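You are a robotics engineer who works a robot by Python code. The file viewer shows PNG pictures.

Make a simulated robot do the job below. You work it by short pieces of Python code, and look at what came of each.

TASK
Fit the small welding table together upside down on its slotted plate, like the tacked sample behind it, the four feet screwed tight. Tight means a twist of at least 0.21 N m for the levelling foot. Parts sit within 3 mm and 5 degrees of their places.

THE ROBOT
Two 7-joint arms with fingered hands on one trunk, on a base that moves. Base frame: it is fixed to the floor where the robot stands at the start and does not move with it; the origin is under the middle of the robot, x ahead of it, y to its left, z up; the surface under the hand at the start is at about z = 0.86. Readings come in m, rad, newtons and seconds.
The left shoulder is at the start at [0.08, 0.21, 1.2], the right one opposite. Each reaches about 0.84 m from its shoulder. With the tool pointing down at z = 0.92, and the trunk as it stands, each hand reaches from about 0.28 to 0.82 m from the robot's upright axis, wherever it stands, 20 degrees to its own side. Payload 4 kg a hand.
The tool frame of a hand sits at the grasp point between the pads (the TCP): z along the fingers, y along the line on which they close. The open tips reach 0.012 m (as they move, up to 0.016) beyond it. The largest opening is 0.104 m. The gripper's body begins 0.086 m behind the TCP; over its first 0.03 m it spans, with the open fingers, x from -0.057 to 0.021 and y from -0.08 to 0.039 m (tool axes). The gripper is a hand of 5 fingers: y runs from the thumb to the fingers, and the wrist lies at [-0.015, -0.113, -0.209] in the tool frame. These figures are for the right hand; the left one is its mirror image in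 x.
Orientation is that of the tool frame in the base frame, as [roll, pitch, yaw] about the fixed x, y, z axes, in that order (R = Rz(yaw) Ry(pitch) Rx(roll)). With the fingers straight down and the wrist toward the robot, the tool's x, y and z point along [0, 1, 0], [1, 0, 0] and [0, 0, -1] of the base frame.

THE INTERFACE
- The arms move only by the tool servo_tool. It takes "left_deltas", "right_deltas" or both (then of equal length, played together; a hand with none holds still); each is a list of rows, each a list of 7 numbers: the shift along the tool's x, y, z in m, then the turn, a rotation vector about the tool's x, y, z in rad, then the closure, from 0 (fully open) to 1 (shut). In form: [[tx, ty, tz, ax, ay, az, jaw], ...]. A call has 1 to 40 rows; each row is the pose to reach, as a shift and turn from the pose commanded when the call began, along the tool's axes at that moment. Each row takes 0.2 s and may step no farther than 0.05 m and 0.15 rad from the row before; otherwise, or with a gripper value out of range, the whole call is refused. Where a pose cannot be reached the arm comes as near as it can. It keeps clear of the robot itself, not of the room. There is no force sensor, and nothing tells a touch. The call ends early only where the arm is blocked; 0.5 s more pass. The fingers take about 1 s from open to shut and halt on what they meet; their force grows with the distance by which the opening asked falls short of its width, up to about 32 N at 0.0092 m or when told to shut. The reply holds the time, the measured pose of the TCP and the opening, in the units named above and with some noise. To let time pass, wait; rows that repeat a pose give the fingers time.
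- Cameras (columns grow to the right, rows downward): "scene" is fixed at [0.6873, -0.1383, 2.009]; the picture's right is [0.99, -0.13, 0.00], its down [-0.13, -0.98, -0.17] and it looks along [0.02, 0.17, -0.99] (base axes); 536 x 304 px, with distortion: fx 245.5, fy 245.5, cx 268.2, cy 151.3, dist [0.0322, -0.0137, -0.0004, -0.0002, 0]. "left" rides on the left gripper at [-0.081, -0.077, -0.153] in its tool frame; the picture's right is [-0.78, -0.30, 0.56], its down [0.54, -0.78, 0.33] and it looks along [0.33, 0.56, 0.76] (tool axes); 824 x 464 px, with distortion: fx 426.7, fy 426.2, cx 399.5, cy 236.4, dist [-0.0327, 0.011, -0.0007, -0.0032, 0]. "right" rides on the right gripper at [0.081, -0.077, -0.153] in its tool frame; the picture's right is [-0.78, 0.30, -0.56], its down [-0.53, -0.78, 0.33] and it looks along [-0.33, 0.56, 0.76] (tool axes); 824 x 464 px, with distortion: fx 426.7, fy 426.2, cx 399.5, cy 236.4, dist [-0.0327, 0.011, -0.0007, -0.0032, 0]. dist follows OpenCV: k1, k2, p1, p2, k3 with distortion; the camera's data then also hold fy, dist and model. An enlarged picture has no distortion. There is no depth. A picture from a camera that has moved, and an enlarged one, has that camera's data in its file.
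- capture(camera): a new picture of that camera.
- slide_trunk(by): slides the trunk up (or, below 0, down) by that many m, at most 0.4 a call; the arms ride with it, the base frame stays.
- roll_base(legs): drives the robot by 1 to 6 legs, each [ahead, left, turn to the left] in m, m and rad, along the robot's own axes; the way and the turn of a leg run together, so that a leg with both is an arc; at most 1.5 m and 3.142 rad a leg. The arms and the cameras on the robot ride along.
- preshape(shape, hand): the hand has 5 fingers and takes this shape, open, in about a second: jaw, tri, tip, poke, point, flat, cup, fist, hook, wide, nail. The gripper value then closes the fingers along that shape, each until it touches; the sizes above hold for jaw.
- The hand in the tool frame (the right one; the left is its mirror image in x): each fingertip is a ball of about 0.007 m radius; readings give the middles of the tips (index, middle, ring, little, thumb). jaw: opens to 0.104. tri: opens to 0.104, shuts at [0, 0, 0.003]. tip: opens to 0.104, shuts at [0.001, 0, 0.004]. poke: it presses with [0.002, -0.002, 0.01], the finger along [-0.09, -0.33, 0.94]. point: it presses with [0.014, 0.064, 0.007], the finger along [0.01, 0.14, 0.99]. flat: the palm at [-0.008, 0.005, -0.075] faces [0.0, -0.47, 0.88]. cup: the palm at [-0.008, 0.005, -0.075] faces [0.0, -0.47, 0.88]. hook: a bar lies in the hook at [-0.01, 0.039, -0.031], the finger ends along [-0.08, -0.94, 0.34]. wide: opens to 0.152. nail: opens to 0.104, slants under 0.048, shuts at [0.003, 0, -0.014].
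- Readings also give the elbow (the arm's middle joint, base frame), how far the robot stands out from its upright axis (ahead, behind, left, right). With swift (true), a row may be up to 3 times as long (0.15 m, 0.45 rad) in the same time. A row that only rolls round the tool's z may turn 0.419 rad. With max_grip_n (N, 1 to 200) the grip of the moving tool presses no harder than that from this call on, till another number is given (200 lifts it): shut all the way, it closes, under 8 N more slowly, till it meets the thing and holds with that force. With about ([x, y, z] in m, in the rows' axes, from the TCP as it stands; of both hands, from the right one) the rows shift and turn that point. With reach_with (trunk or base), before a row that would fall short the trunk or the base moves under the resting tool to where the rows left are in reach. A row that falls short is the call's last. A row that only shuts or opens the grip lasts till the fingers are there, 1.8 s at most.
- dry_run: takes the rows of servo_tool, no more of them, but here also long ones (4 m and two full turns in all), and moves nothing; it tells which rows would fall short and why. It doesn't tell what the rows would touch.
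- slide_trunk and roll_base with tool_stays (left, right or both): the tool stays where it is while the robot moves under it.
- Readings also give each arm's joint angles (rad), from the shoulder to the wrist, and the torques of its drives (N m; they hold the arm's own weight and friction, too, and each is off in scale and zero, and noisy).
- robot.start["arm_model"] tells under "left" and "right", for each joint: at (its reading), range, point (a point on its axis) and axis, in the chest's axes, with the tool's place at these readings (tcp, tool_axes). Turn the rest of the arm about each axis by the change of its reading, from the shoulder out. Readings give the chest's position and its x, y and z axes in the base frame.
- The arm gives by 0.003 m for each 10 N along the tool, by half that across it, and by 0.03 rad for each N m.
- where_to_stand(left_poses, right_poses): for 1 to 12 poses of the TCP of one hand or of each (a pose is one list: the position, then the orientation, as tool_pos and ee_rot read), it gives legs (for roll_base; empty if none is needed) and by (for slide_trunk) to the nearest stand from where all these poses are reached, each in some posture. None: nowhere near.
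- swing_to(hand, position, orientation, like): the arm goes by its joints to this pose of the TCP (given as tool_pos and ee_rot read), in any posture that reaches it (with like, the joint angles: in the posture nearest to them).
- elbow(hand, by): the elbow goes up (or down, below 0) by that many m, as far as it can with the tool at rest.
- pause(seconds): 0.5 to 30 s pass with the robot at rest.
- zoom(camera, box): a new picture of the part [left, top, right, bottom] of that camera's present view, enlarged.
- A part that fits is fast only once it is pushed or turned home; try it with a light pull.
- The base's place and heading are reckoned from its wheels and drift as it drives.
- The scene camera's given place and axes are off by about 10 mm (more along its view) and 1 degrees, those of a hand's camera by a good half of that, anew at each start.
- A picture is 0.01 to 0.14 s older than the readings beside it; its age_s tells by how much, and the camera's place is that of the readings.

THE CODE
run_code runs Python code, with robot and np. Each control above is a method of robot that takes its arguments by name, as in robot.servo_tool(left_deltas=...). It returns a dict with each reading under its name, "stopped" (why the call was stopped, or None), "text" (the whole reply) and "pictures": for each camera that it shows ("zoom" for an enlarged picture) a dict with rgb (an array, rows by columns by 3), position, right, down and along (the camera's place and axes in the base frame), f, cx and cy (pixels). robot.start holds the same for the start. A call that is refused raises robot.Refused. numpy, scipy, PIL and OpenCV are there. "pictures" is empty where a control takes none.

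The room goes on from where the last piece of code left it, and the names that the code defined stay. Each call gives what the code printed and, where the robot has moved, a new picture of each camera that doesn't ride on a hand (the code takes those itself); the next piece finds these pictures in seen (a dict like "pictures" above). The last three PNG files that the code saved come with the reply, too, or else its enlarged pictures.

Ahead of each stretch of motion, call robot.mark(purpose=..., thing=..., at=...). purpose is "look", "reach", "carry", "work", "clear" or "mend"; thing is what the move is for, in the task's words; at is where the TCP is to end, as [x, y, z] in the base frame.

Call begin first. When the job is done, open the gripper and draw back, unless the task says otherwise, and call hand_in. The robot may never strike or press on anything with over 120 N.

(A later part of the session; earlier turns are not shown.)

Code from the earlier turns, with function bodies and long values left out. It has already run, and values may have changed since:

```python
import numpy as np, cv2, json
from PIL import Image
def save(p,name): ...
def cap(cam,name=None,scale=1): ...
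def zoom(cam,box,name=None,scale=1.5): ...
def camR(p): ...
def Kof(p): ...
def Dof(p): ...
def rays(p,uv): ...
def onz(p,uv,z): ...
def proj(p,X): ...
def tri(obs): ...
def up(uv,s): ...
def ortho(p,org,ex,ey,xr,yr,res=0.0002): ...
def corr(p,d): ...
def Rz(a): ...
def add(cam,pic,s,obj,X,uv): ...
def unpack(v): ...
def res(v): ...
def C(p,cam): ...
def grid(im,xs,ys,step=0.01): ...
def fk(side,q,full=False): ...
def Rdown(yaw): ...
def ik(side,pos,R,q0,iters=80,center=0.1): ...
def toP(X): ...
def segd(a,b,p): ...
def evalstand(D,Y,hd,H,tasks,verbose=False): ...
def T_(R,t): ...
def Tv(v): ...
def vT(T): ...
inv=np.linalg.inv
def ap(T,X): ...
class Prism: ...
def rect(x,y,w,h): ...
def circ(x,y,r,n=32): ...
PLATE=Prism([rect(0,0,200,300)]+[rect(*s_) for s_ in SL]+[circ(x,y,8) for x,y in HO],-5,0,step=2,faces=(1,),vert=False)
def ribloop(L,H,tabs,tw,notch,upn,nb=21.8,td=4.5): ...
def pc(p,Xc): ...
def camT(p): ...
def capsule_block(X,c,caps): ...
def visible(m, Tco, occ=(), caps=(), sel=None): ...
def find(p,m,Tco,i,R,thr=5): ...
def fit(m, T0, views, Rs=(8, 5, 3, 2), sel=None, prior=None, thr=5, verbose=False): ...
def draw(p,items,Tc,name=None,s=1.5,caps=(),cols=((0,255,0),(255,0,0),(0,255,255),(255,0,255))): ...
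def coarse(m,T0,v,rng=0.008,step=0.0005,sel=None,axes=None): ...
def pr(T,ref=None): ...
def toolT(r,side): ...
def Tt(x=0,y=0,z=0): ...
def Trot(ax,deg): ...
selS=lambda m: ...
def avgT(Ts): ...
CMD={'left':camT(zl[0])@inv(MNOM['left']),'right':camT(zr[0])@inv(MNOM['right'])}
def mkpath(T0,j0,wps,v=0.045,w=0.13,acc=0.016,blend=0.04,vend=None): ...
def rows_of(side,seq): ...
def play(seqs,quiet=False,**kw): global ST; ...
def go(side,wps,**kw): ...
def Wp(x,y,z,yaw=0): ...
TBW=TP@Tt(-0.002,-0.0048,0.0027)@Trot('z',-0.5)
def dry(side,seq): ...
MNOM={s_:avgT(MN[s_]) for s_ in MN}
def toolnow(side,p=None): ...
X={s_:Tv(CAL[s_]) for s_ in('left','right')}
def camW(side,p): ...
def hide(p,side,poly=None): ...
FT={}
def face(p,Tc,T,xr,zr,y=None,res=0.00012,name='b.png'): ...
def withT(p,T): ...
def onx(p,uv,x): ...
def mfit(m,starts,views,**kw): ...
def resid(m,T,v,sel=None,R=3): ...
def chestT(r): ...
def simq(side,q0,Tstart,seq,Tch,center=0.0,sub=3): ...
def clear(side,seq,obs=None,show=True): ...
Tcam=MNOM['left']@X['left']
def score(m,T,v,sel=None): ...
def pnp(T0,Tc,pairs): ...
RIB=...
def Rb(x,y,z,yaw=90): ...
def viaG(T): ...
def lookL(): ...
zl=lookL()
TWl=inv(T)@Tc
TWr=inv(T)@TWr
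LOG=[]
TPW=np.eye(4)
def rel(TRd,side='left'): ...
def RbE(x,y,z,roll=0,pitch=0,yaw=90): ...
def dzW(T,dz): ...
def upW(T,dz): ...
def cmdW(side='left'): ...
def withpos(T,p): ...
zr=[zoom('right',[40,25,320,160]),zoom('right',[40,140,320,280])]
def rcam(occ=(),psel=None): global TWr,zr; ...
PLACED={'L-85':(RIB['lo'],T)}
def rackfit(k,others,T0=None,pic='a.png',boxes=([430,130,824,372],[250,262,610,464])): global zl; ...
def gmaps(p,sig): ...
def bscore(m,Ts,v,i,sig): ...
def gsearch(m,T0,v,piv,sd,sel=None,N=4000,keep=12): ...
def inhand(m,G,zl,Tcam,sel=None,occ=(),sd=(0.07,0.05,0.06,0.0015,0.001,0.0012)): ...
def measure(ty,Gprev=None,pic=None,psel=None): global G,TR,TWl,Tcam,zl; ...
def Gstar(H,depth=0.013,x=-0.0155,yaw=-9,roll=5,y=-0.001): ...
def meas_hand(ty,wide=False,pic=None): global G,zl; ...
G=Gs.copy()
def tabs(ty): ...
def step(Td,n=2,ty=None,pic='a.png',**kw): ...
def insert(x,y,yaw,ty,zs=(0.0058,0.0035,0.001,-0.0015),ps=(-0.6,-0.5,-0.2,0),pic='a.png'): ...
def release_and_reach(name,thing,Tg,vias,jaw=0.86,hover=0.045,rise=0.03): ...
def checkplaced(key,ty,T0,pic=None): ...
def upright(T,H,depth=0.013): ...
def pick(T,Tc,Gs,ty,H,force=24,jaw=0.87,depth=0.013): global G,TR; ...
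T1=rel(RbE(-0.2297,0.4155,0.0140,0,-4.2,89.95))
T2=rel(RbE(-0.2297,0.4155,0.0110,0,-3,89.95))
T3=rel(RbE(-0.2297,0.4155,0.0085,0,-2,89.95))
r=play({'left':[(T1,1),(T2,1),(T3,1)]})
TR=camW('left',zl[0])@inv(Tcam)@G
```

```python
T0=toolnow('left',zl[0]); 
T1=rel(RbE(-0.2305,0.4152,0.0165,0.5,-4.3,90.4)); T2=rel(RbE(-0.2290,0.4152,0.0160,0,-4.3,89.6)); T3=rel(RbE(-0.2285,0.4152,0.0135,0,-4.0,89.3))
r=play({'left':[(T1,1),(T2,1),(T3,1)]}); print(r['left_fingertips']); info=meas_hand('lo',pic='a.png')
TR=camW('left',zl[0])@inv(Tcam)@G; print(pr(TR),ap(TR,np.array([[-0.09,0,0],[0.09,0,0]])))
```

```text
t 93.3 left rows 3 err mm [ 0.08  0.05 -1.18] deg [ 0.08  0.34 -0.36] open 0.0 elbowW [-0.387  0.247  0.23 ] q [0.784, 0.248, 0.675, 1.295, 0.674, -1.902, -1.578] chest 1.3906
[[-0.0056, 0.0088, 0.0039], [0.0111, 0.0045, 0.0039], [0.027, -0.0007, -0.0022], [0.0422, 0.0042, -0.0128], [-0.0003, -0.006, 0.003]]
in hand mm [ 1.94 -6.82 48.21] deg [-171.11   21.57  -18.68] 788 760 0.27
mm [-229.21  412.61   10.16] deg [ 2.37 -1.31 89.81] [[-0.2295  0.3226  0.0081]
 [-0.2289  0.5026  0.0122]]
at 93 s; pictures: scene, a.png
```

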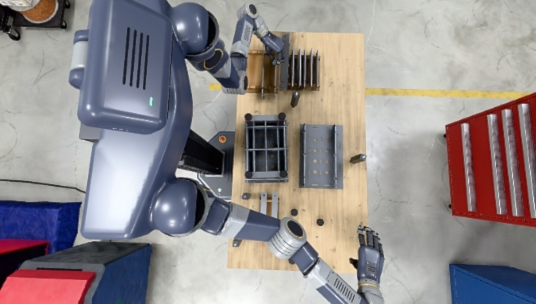

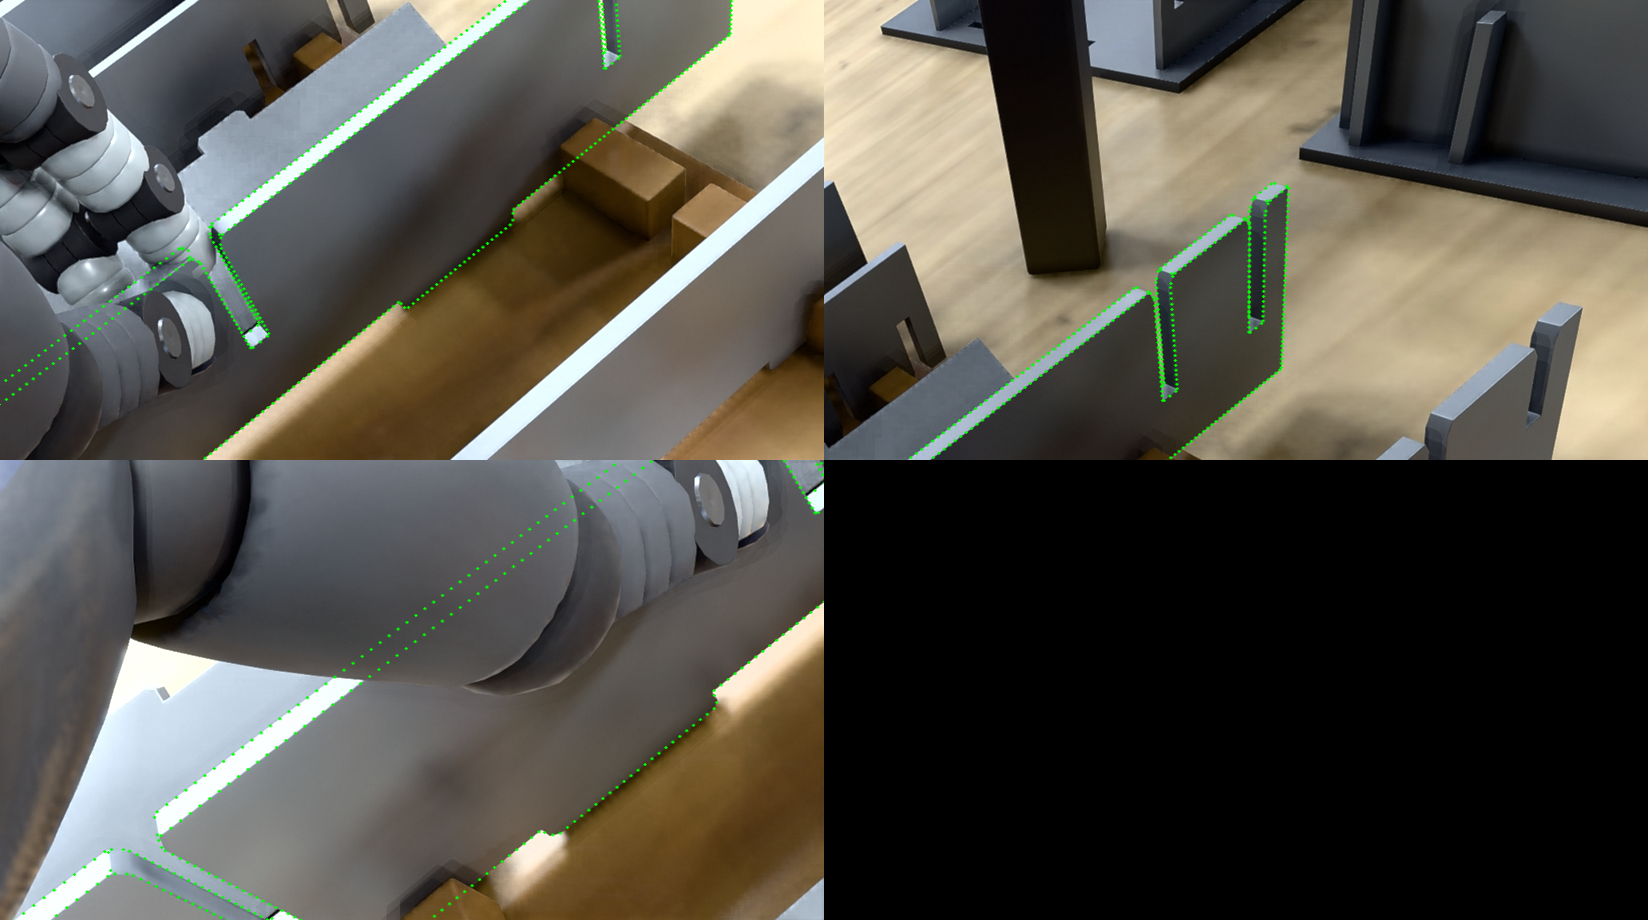

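```python
Tw=camW('left',zl[0])@inv(Tcam)
Gs=Gstar(0.056,roll=5,y=-0.001,x=0.0055,yaw=-8,depth=0.014)
Tn=CMD['left']@inv(Tw)@Rb(-0.2292,0.4126,0.0085)@inv(Gs)
T0=CMD['left']
seq=[(upW(T0,-0.001),0.9),(upW(T0,-0.001),0.75)]+mkpath(upW(T0,-0.001),0.75,[(upW(Tn,0.006),0.75)],w=0.1)
r=play({'left':seq}); print(r['left_fingertips'])
FT['l4']=Rb(-0.2292,0.4126,0.0085)
T4,Tc=rackfit('l4',[],boxes=([430,30,824,290],[380,190,720,420],[140,290,450,464]))
```

```text
t 96.7 left rows 9 err mm [-0.04 -0.02  0.04] deg [ 0.15  0.04 -0.  ] open 0.0248 elbowW [-0.49   0.168  0.227] q [0.578, -0.169, 0.548, 1.744, 0.796, -1.388, -1.333] chest 1.3896
[[-0.0061, 0.0193, 0.0041], [0.012, 0.0197, 0.004], [0.028, 0.0206, 0.0001], [0.0419, 0.0239, -0.0133], [-0.0002, -0.0216, 0.0026]]
l4 mm [-229.74  410.47   10.02] deg [-3.14 -0.59 90.  ] 502 487 0.25
at 97 s; pictures: scene, a.png
```

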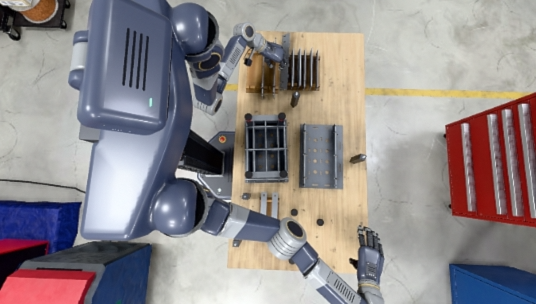

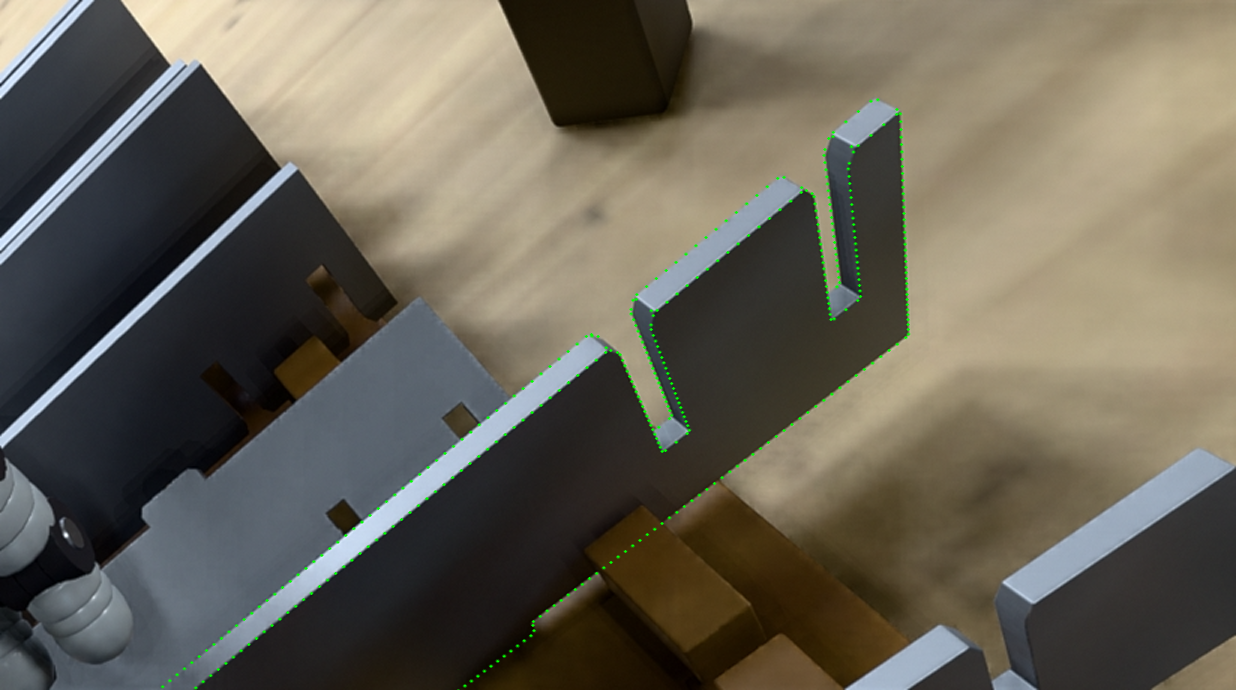

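```python
robot.mark(purpose='reach',thing='outer long rib',at=[float(a) for a in CMD['left'][:3,3]])
Tu=Rb(T4[0,3],T4[1,3],T4[2,3]-0.0003,90)
Tg=CMD['left']@inv(Tc@inv(Tcam))@Tu@inv(Gs); G=Gs.copy()
r=play({'left':[(upW(Tg,0.002),0.82),(Tg,0.87),(Tg,1)]},max_grip_n=17); print(r['left_fingertips']); meas_hand('lo')
robot.mark(purpose='carry',thing='outer long rib',at=[float(a) for a in (TBW@Rb(0.085,0,0)@inv(G))[:3,3]])
r=play({'left':[(upW(Tg,0.003),1),(upW(Tg,0.007),1),(upW(Tg,0.008),1)]}); print(r['left_fingertips']); meas_hand('lo')
r=robot.pause(seconds=0.8); ST=r; print(r['time'],r['left_fingertips']); info=meas_hand('lo',pic='a.png')
```

```text
t 98.3 left rows 3 err mm [ 0.58 -0.63  0.59] deg [ 0.06 -0.16  0.32] open 0.0059 elbowW [-0.493  0.167  0.23 ] q [0.578, -0.175, 0.548, 1.726, 0.803, -1.372, -1.347] chest 1.3896
[[-0.0061, 0.0119, 0.0047], [0.011, 0.0054, 0.0042], [0.0279, 0.004, 0.0001], [0.0435, 0.0071, -0.0119], [0.0002, -0.0135, 0.0022]]
in hand mm [ 4.54 -5.36 43.95] deg [-175.49    0.36   -8.4 ] 550 424 0.86
t 99.7 left rows 3 err mm [ 0.34 -1.27 -0.78] deg [ 0.12 -0.24 -0.04] open 0.0032 elbowW [-0.488  0.165  0.233] q [0.579, -0.173, 0.55, 1.756, 0.798, -1.393, -1.323] chest 1.3904
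[[-0.0076, 0.0082, 0.0034], [0.0104, 0.006, 0.0028], [0.0281, 0.0036, 0.0], [0.0418, 0.0052, -0.0131], [-0.0006, -0.0076, 0.0021]]
in hand mm [ 3.47 -4.41 44.48] deg [-173.98   -0.16   -8.75] 670 650 0.23
100.5 [[-0.0076, 0.0082, 0.0034], [0.0104, 0.006, 0.0028], [0.0281, 0.0036, 0.0], [0.0418, 0.0052, -0.0131], [-0.0006, -0.0076, 0.0021]]
in hand mm [ 3.43 -4.4  44.46] deg [-174.     -0.28   -8.42] 666 643 0.23
at 100 s; pictures: scene, a.png
```

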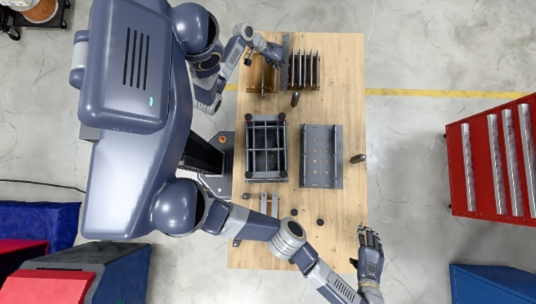

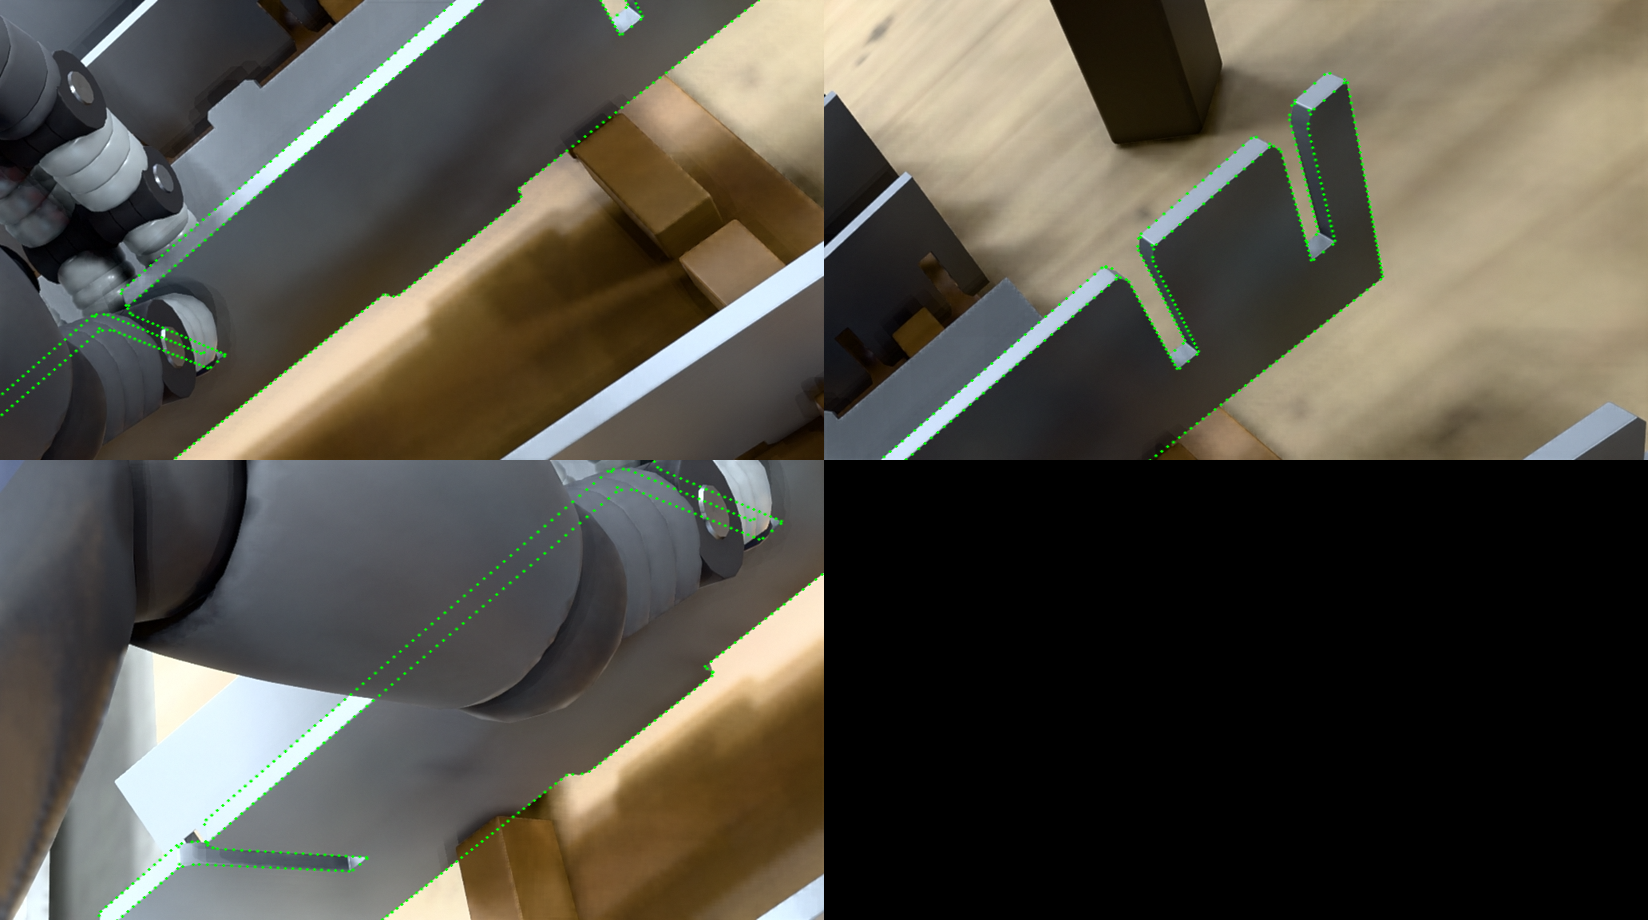

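```python
seq=go('left',[(upW(Tg,0.05),1),viaG(Rb(-0.215,0.43,0.088))],acc=0.007,blend=0.02)
r=play({'left':seq+[seq[-1]]}); print(r['left_fingertips']); meas_hand('lo',pic='a.png')
```

```text
t 102.1 left rows 8 err mm [ 1.6  -0.07 -1.49] deg [ 0.02 -0.18 -0.01] open 0.0022 elbowW [-0.442  0.193  0.224] q [0.602, -0.009, 0.614, 1.874, 0.738, -1.642, -1.237] chest 1.3904
[[-0.0076, 0.0082, 0.0034], [0.0112, 0.0053, 0.0031], [0.0268, 0.0017, -0.0002], [0.0418, 0.0052, -0.0131], [-0.0006, -0.0076, 0.0021]]
in hand mm [ 2.3 -4.2 44.8] deg [-174.81   -1.15  -12.59] 641 623 0.26
at 102 s; pictures: scene, a.png
```

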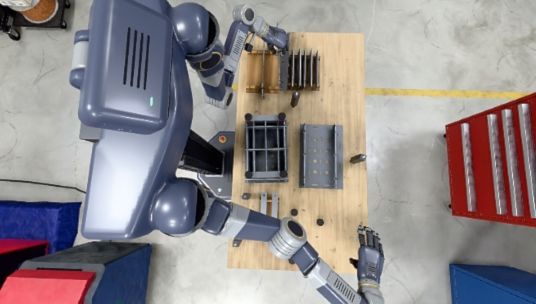

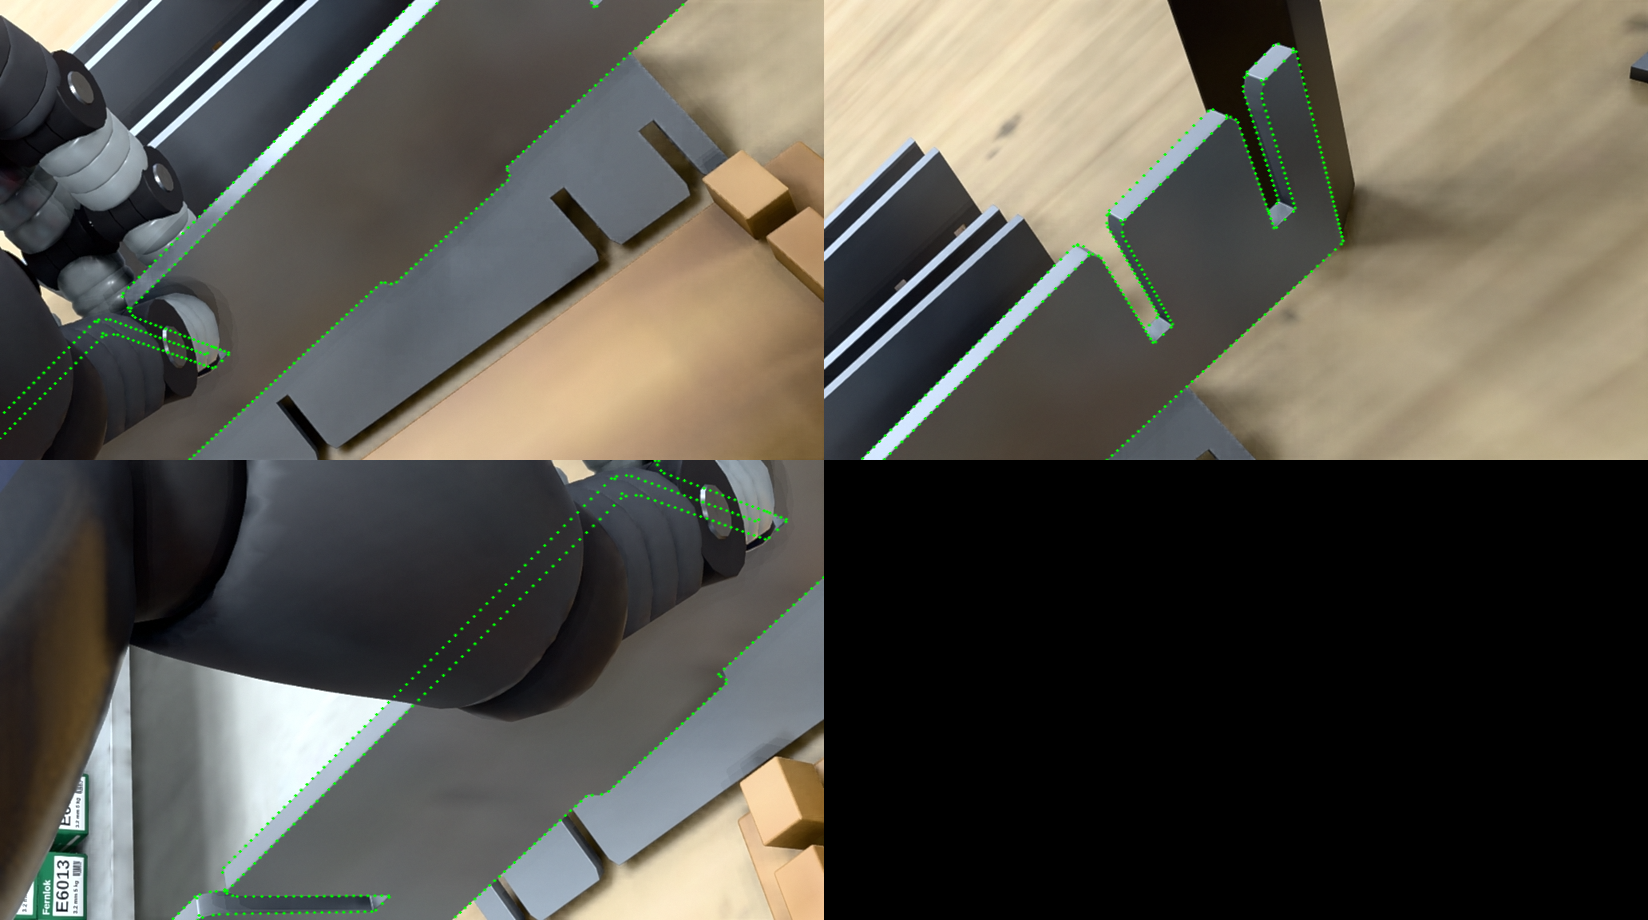

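```python
seq=go('left',[viaG(Rb(-0.18,0.44,0.095)),viaG(Rb(0.06,0.44,0.095)),viaG(Rb(0.080,0.15,0.07)),viaG(Rb(0.0845,0.0,0.064)),viaG(Rb(0.085,0,0.022))],acc=0.008,v=0.04,vend=0.006,blend=0.08)
clear('left',seq)
r=play({'left':seq+[seq[-1]]}); print(r['left_fingertips'])
measure('lo',pic='a.png'); tabs('lo')
zb=zoom('right',[200,50,400,190],'b.png')
```

```text
rows 25 min clear 0.092 at 18 min margin 0.35 end q [-0.5   0.53  0.11  1.01 -0.26 -0.83  0.25] elbow [-0.319  0.147  0.255]
t 108.1 left rows 26 err mm [-1.54 -1.22  1.21] deg [ 0.31 -0.02  0.15] open 0.0024 elbowW [-0.322  0.147  0.254] q [-0.52, 0.524, 0.133, 1.038, -0.262, -0.85, 0.237] chest 1.3883
[[-0.0076, 0.0082, 0.0034], [0.01, 0.0053, 0.0036], [0.0286, 0.002, -0.0008], [0.0418, 0.0052, -0.0131], [0.0006, -0.0071, 0.0012]]
in hand mm [ 1.01 -3.55 45.62] deg [-175.23   -3.35  -11.74] 662 636 0.25
plate mm [-1.04  0.13  3.08] deg [ 0.3   0.27 -0.07] 180 178 0.36 [0.48 1.47 0.3  0.03 0.03 0.12]
RIB mm [84.28 -0.86 18.53] deg [-0.4   2.28 88.84]
tabs [(82.89, -70.96, 16.92), (83.62, -35.0, 15.48), (85.0, 32.93, 12.78), (85.73, 68.9, 11.35)]
at 108 s; pictures: scene, a.png, b.png
```

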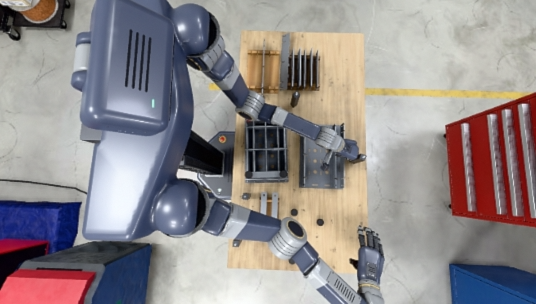

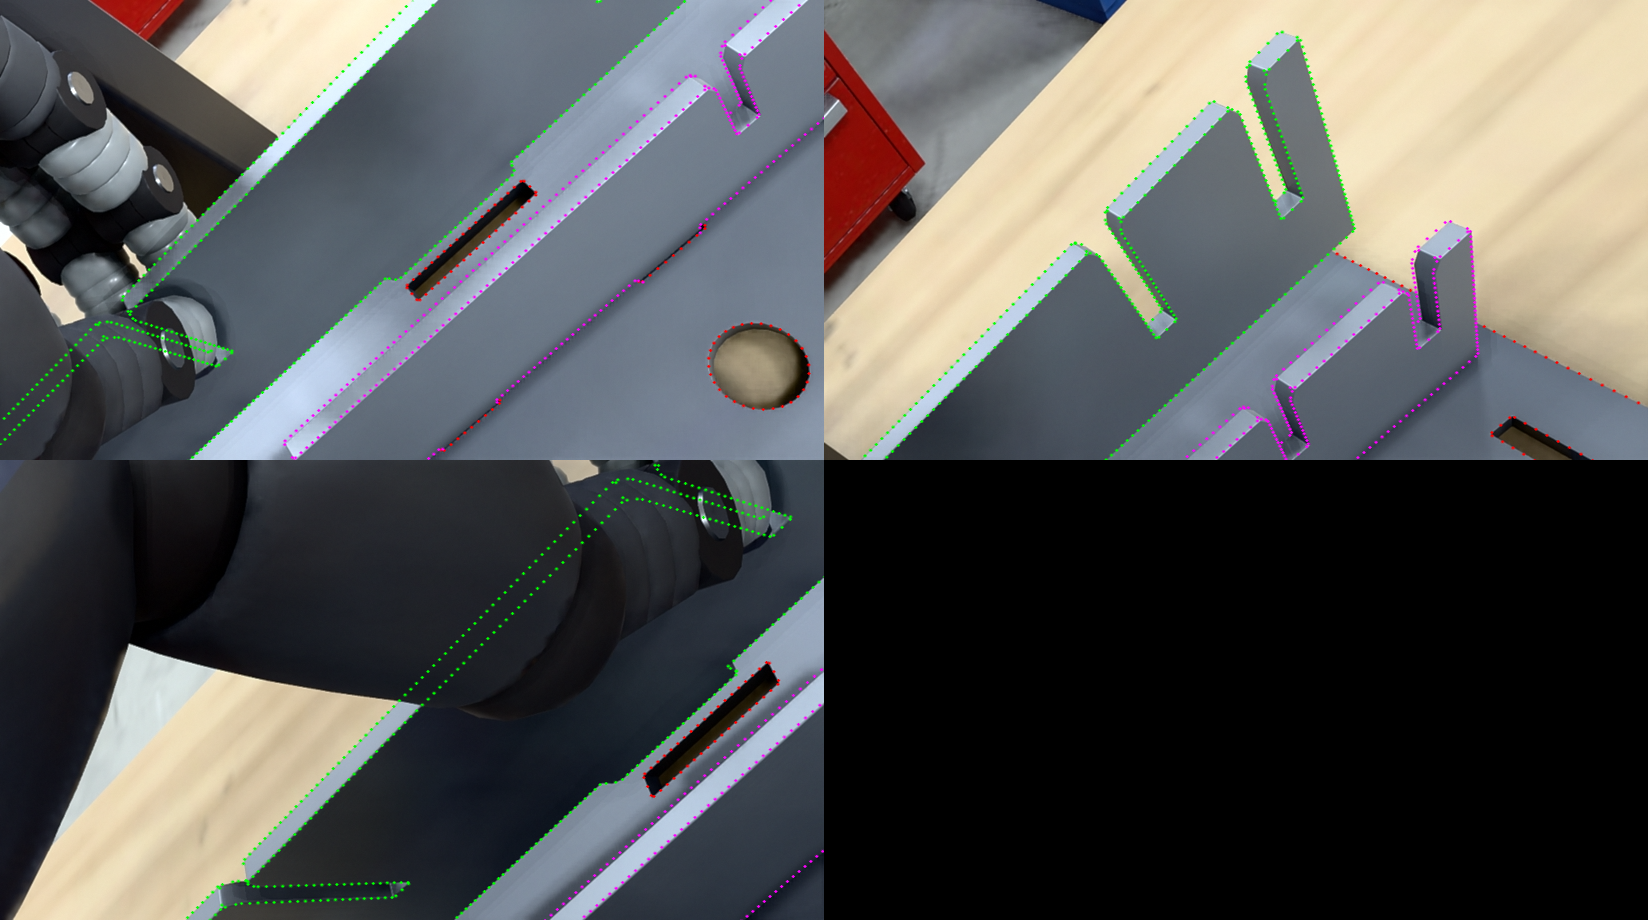

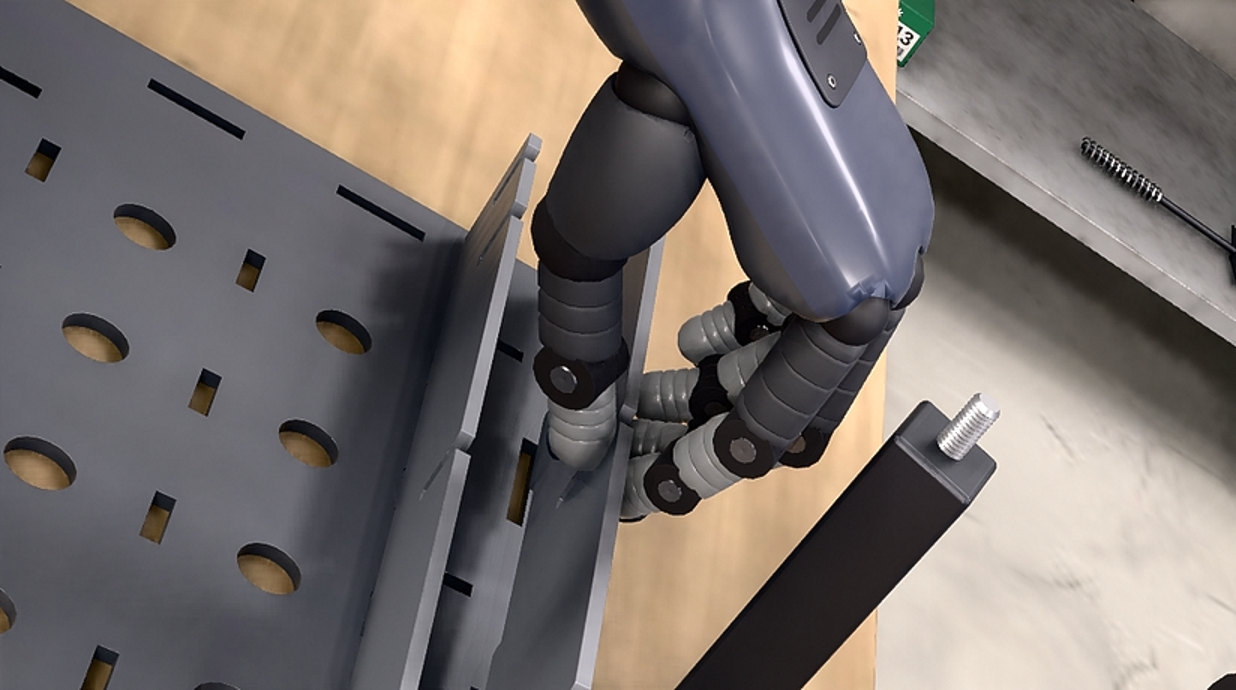

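```python
def lookL():
    zl=[zoom('left',[470,10,824,230]),zoom('left',[360,170,660,380]),zoom('left',[150,320,440,464]),zoom('left',[440,230,824,464])]
    for p in zl: hide(p,'left')
    return zl
def mosaic(pics,items,Tc,name):
    ims=[draw(p,items,Tc,None,1.0) for p in pics]
    while len(ims)<4: ims.append(ims[0]*0)
    Image.fromarray(np.vstack([np.hstack([ims[1],ims[0]]),np.hstack([ims[2],ims[3]])])).save(name)
def measure(ty,Gprev=None,pic=None,psel=None):
    global G,TR,TWl,zl,Tcam
    Gprev=G if Gprev is None else Gprev; occ=list(PLACED.values())
    zl=lookL(); Tcam=MNOM['left']@X['left']; m=RIB[ty]
    Tc=camW('left',zl[0]); occT=[(o,Tcam@inv(Tc)@To) for o,To in occ]
    v=dict(pics=zl[:3],T=Tcam,occ=occT)
    G,info=fit(m,Gprev,[v],Rs=(10,6,4,3,2,2))
    if info['inl']<0.92*info['n'] or info['sg']>0.33 or info['n']<350:
        G2,i2=inhand(m,Gprev,zl[:3],Tcam,occ=occT,sd=(0.04,0.03,0.04,0.001,0.001,0.001))
        if i2['inl']>info['inl']: G,info=G2,i2
    v=dict(pics=zl,T=Tc,occ=[(m,Tc@inv(Tcam)@G)]+list(occ))
    T,i2=mfit(PLATE,[coarse(PLATE,TPW@Tt(0,0,dz),v,0.004,0.0005,sel=psel) for dz in(0.001,0.003)],[v],Rs=(8,6,4,3,2,2),sel=psel)
    TWl=TPW@inv(T)@Tc; TR=TWl@inv(Tcam)@G
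    LOG.append(dict(side='left',cmd=CMD['left'].copy(),nom=camT(zl[0]),tool=toolT(ST,'left'),TW=TWl.copy()))
    print('in hand',pr(G),info['n'],info['inl'],info['sg']); print('plate',pr(T),i2['n'],i2['inl'],i2['sg'],i2['sd']); print('RIB',pr(TR))
    if pic: mosaic(zl,[(m,TR),(PLATE,TPW)]+list(occ),TWl,pic)
measure('lo',pic='a.png'); tabs('lo')
rcam(list(PLACED.values())+[(RIB['lo'],TR)]); draw(zr[1],[(RIB['lo'],TR),(PLATE,TPW),PLACED['L+55']],TWr,'b.png');
```

```text
in hand mm [ 1.01 -3.55 45.62] deg [-175.23   -3.34  -11.74] 663 637 0.26
plate mm [-1.08  0.11  3.13] deg [ 0.32  0.25 -0.04] 387 387 0.39 [0.46 1.06 0.24 0.02 0.02 0.09]
RIB mm [84.32 -0.86 18.46] deg [-0.38  2.3  88.82]
tabs [(82.9, -70.97, 16.87), (83.65, -35.0, 15.42), (85.05, 32.93, 12.7), (85.79, 68.89, 11.25)]
plate by right mm [-0.43  0.83  0.17] deg [-0.03 -0.02 -0.  ] 1359 1344 0.18
at 108 s; pictures: a.png, b.png
```

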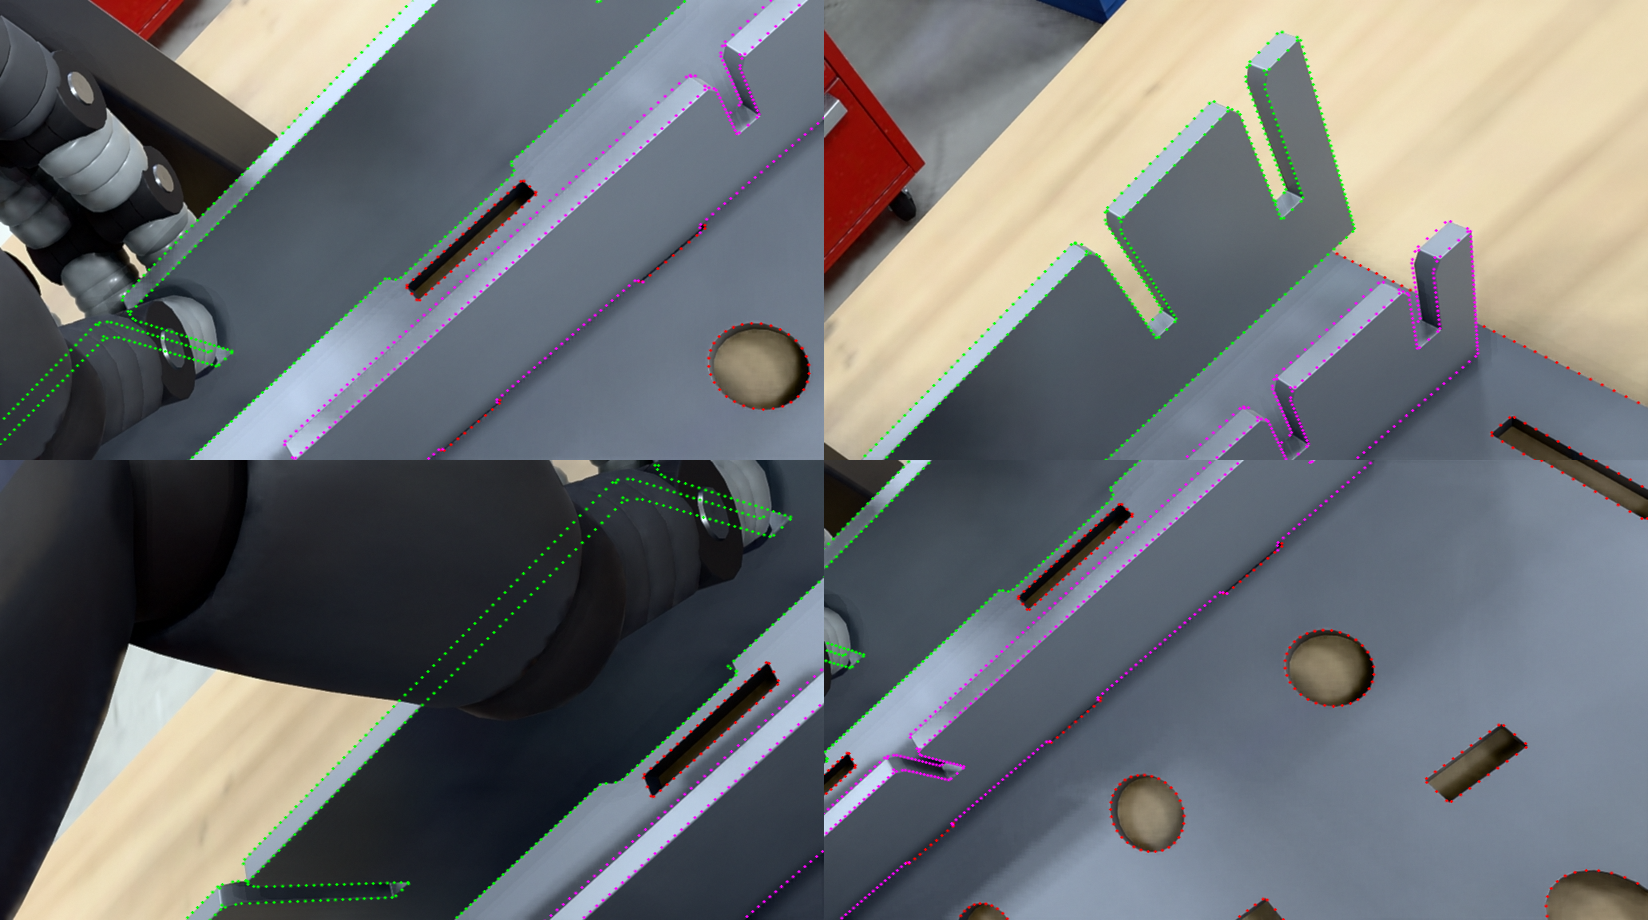

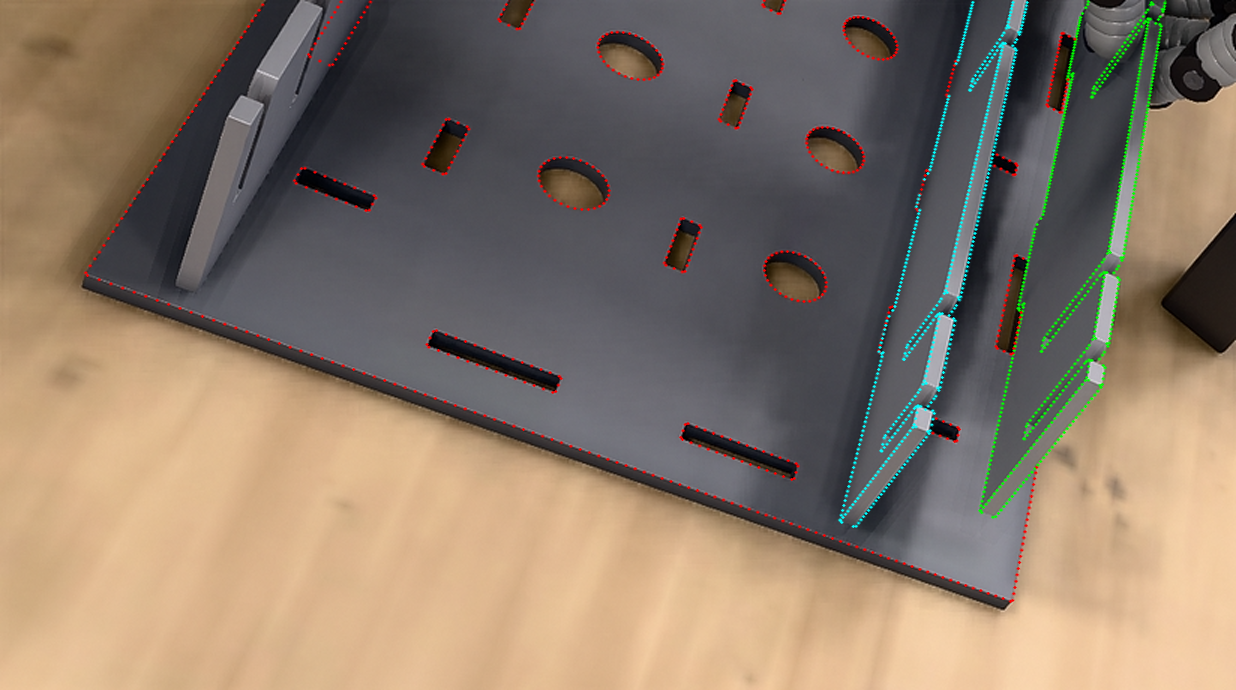

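```python
step(RbE(0.085,0,0.0070,0,0.6,90),4,'lo')
```

```text
t 109.4 err mm [ 0.5  -1.19 -0.23] deg [ 0.12 -0.07  0.2 ] [[-0.0076, 0.0082, 0.0034], [0.01, 0.0053, 0.0036], [0.0286, 0.002, -0.0008], [0.0418, 0.0052, -0.0131], [0.0006, -0.0071, 0.0012]]
in hand mm [ 0.68 -3.62 45.66] deg [-175.05   -3.72  -11.77] 649 620 0.26
plate mm [-0.11  0.16  1.63] deg [ 0.33  0.02 -0.04] 307 305 0.27 [0.32 0.68 0.17 0.01 0.01 0.06]
RIB mm [83.9   0.76  7.58] deg [ 0.37  1.11 89.82]
tabs [(83.65, -69.31, 4.54), (83.76, -33.32, 3.84), (83.97, 34.67, 2.52), (84.08, 70.66, 1.83)]
at 109 s; pictures: scene, a.png
```

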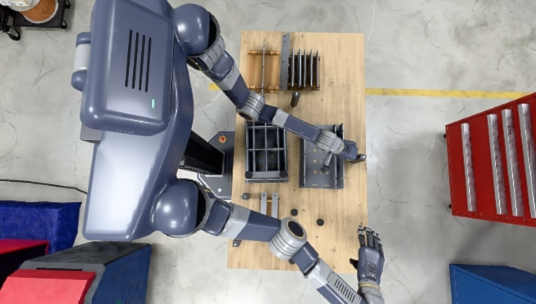

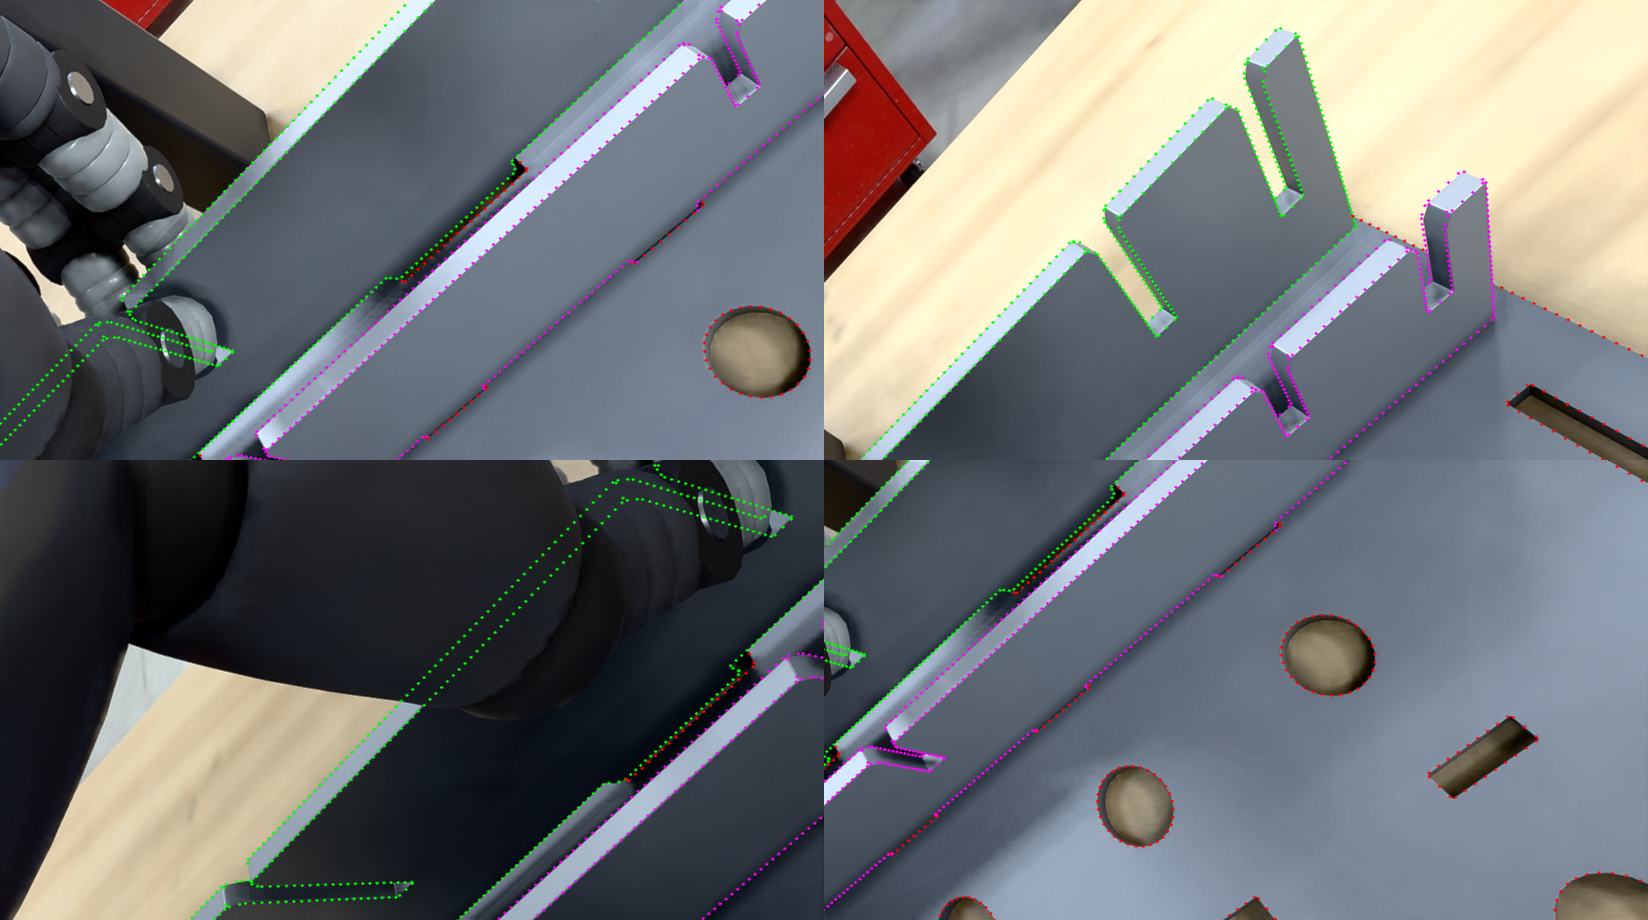

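```python
robot.mark(purpose='work',thing='outer long rib',at=[float(a) for a in rel(Rb(0.085,0,0))[:3,3]])
insert(0.0851,0,90,'lo',zs=(0.0066,0.0055,0.0032,0.001,-0.0012),ps=(0.9,0.8,0.6,0.3,0))
```

```text
t 110.6 err mm [ 0.53  0.52 -4.79] deg [-0.35 -0.06 -0.06] [[-0.0072, 0.0071, 0.0029], [0.0103, 0.0034, 0.0032], [0.0286, 0.002, -0.0008], [0.0418, 0.0052, -0.0131], [0.0006, -0.0071, 0.0012]]
in hand mm [ 0.05 -4.22 45.08] deg [-174.33   -4.44  -12.26] 583 553 0.26
plate mm [ 0.63 -0.55  2.11] deg [ 0.33 -0.02 -0.02] 259 256 0.23 [0.39 0.56 0.18 0.02 0.01 0.06]
RIB mm [85.9  -0.75  3.59] deg [ 0.13  0.92 90.7 ]
tabs [(86.74, -70.81, 0.32), (86.3, -34.81, -0.26), (85.47, 33.17, -1.35), (85.04, 69.17, -1.93)]
at 111 s; pictures: scene, a.png
```

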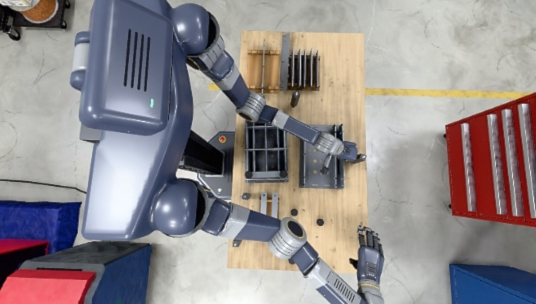

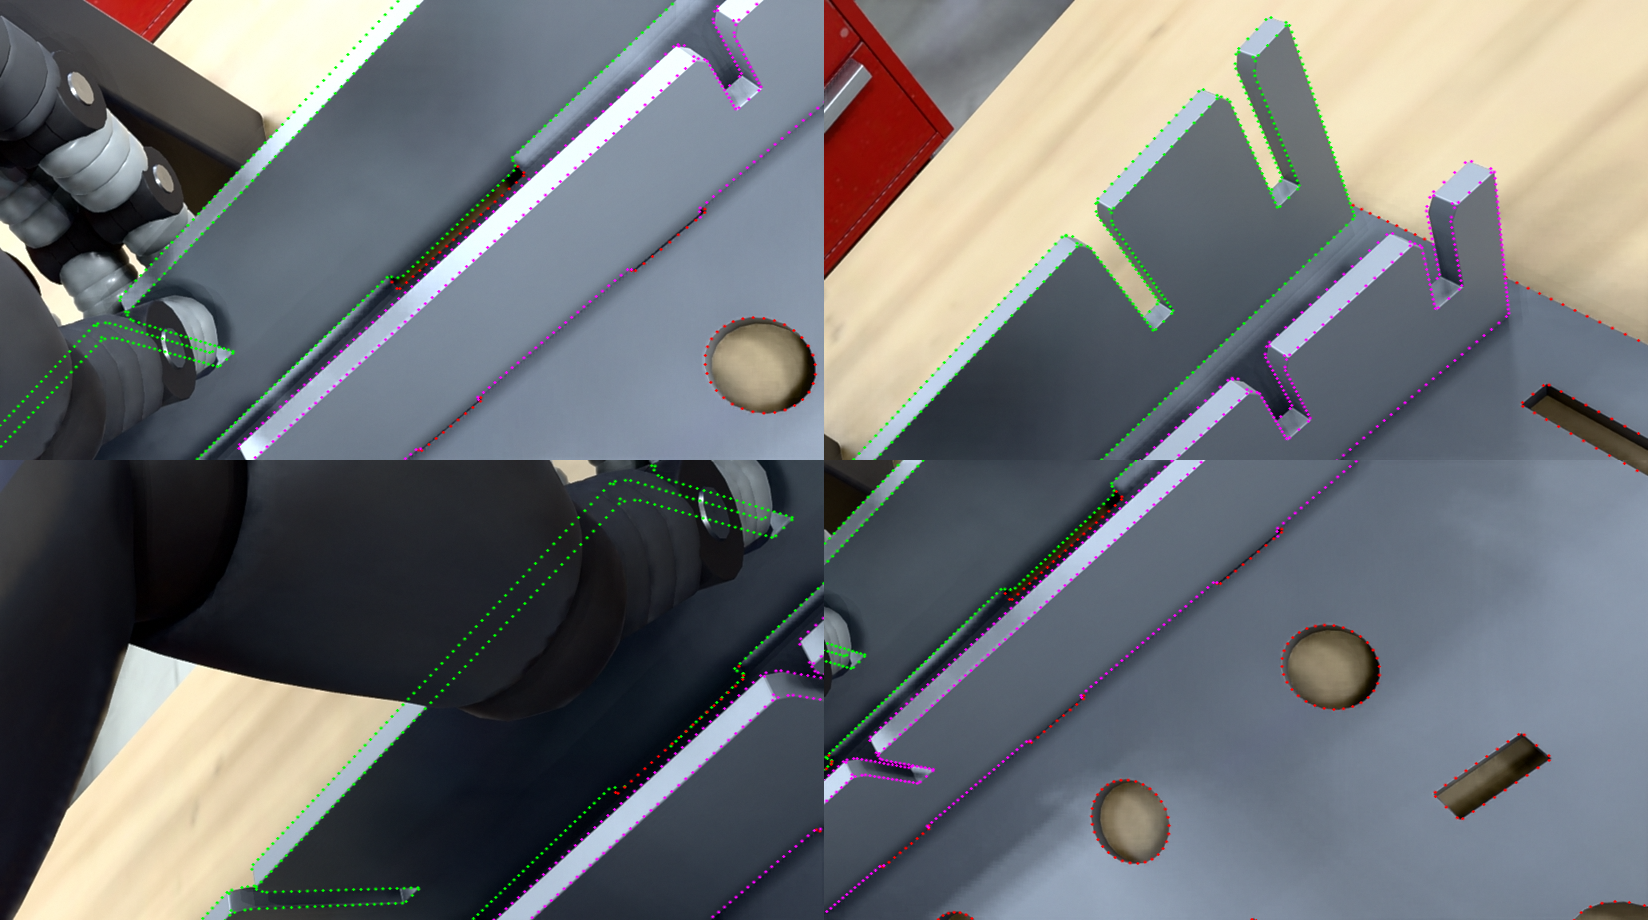

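```python
s=[(upW(rel(RbE(0.0857,-0.0005,0.0036,0,0.9,90.5)),0.0045),1),(upW(rel(RbE(0.0850,0,0.0038,0,0.9,89.9)),0.0045),1),(upW(rel(RbE(0.0848,0,0.0030,0,0.9,89.7)),0.0045),1)]
r=play({'left':s}); measure('lo',pic='a.png'); tabs('lo')
```

```text
t 111.4 left rows 3 err mm [-0.99 -3.03  0.66] deg [ 0.18 -0.16 -0.08] open 0.0028 elbowW [-0.32   0.142  0.256] q [-0.534, 0.534, 0.119, 0.972, -0.344, -0.819, 0.304] chest 1.3888
in hand mm [ 0.56 -3.01 45.69] deg [-175.98   -3.89  -12.42] 561 527 0.26
plate mm [-1.93 -0.37  2.15] deg [0.33 0.17 0.02] 241 238 0.28 [0.41 1.13 0.2  0.02 0.01 0.06]
RIB mm [84.76 -0.03  2.74] deg [-1.29  0.25 89.95]
tabs [(84.79, -70.05, -1.36), (84.82, -34.05, -1.51), (84.89, 33.95, -1.81), (84.92, 69.95, -1.96)]
at 111 s; pictures: scene, a.png
```

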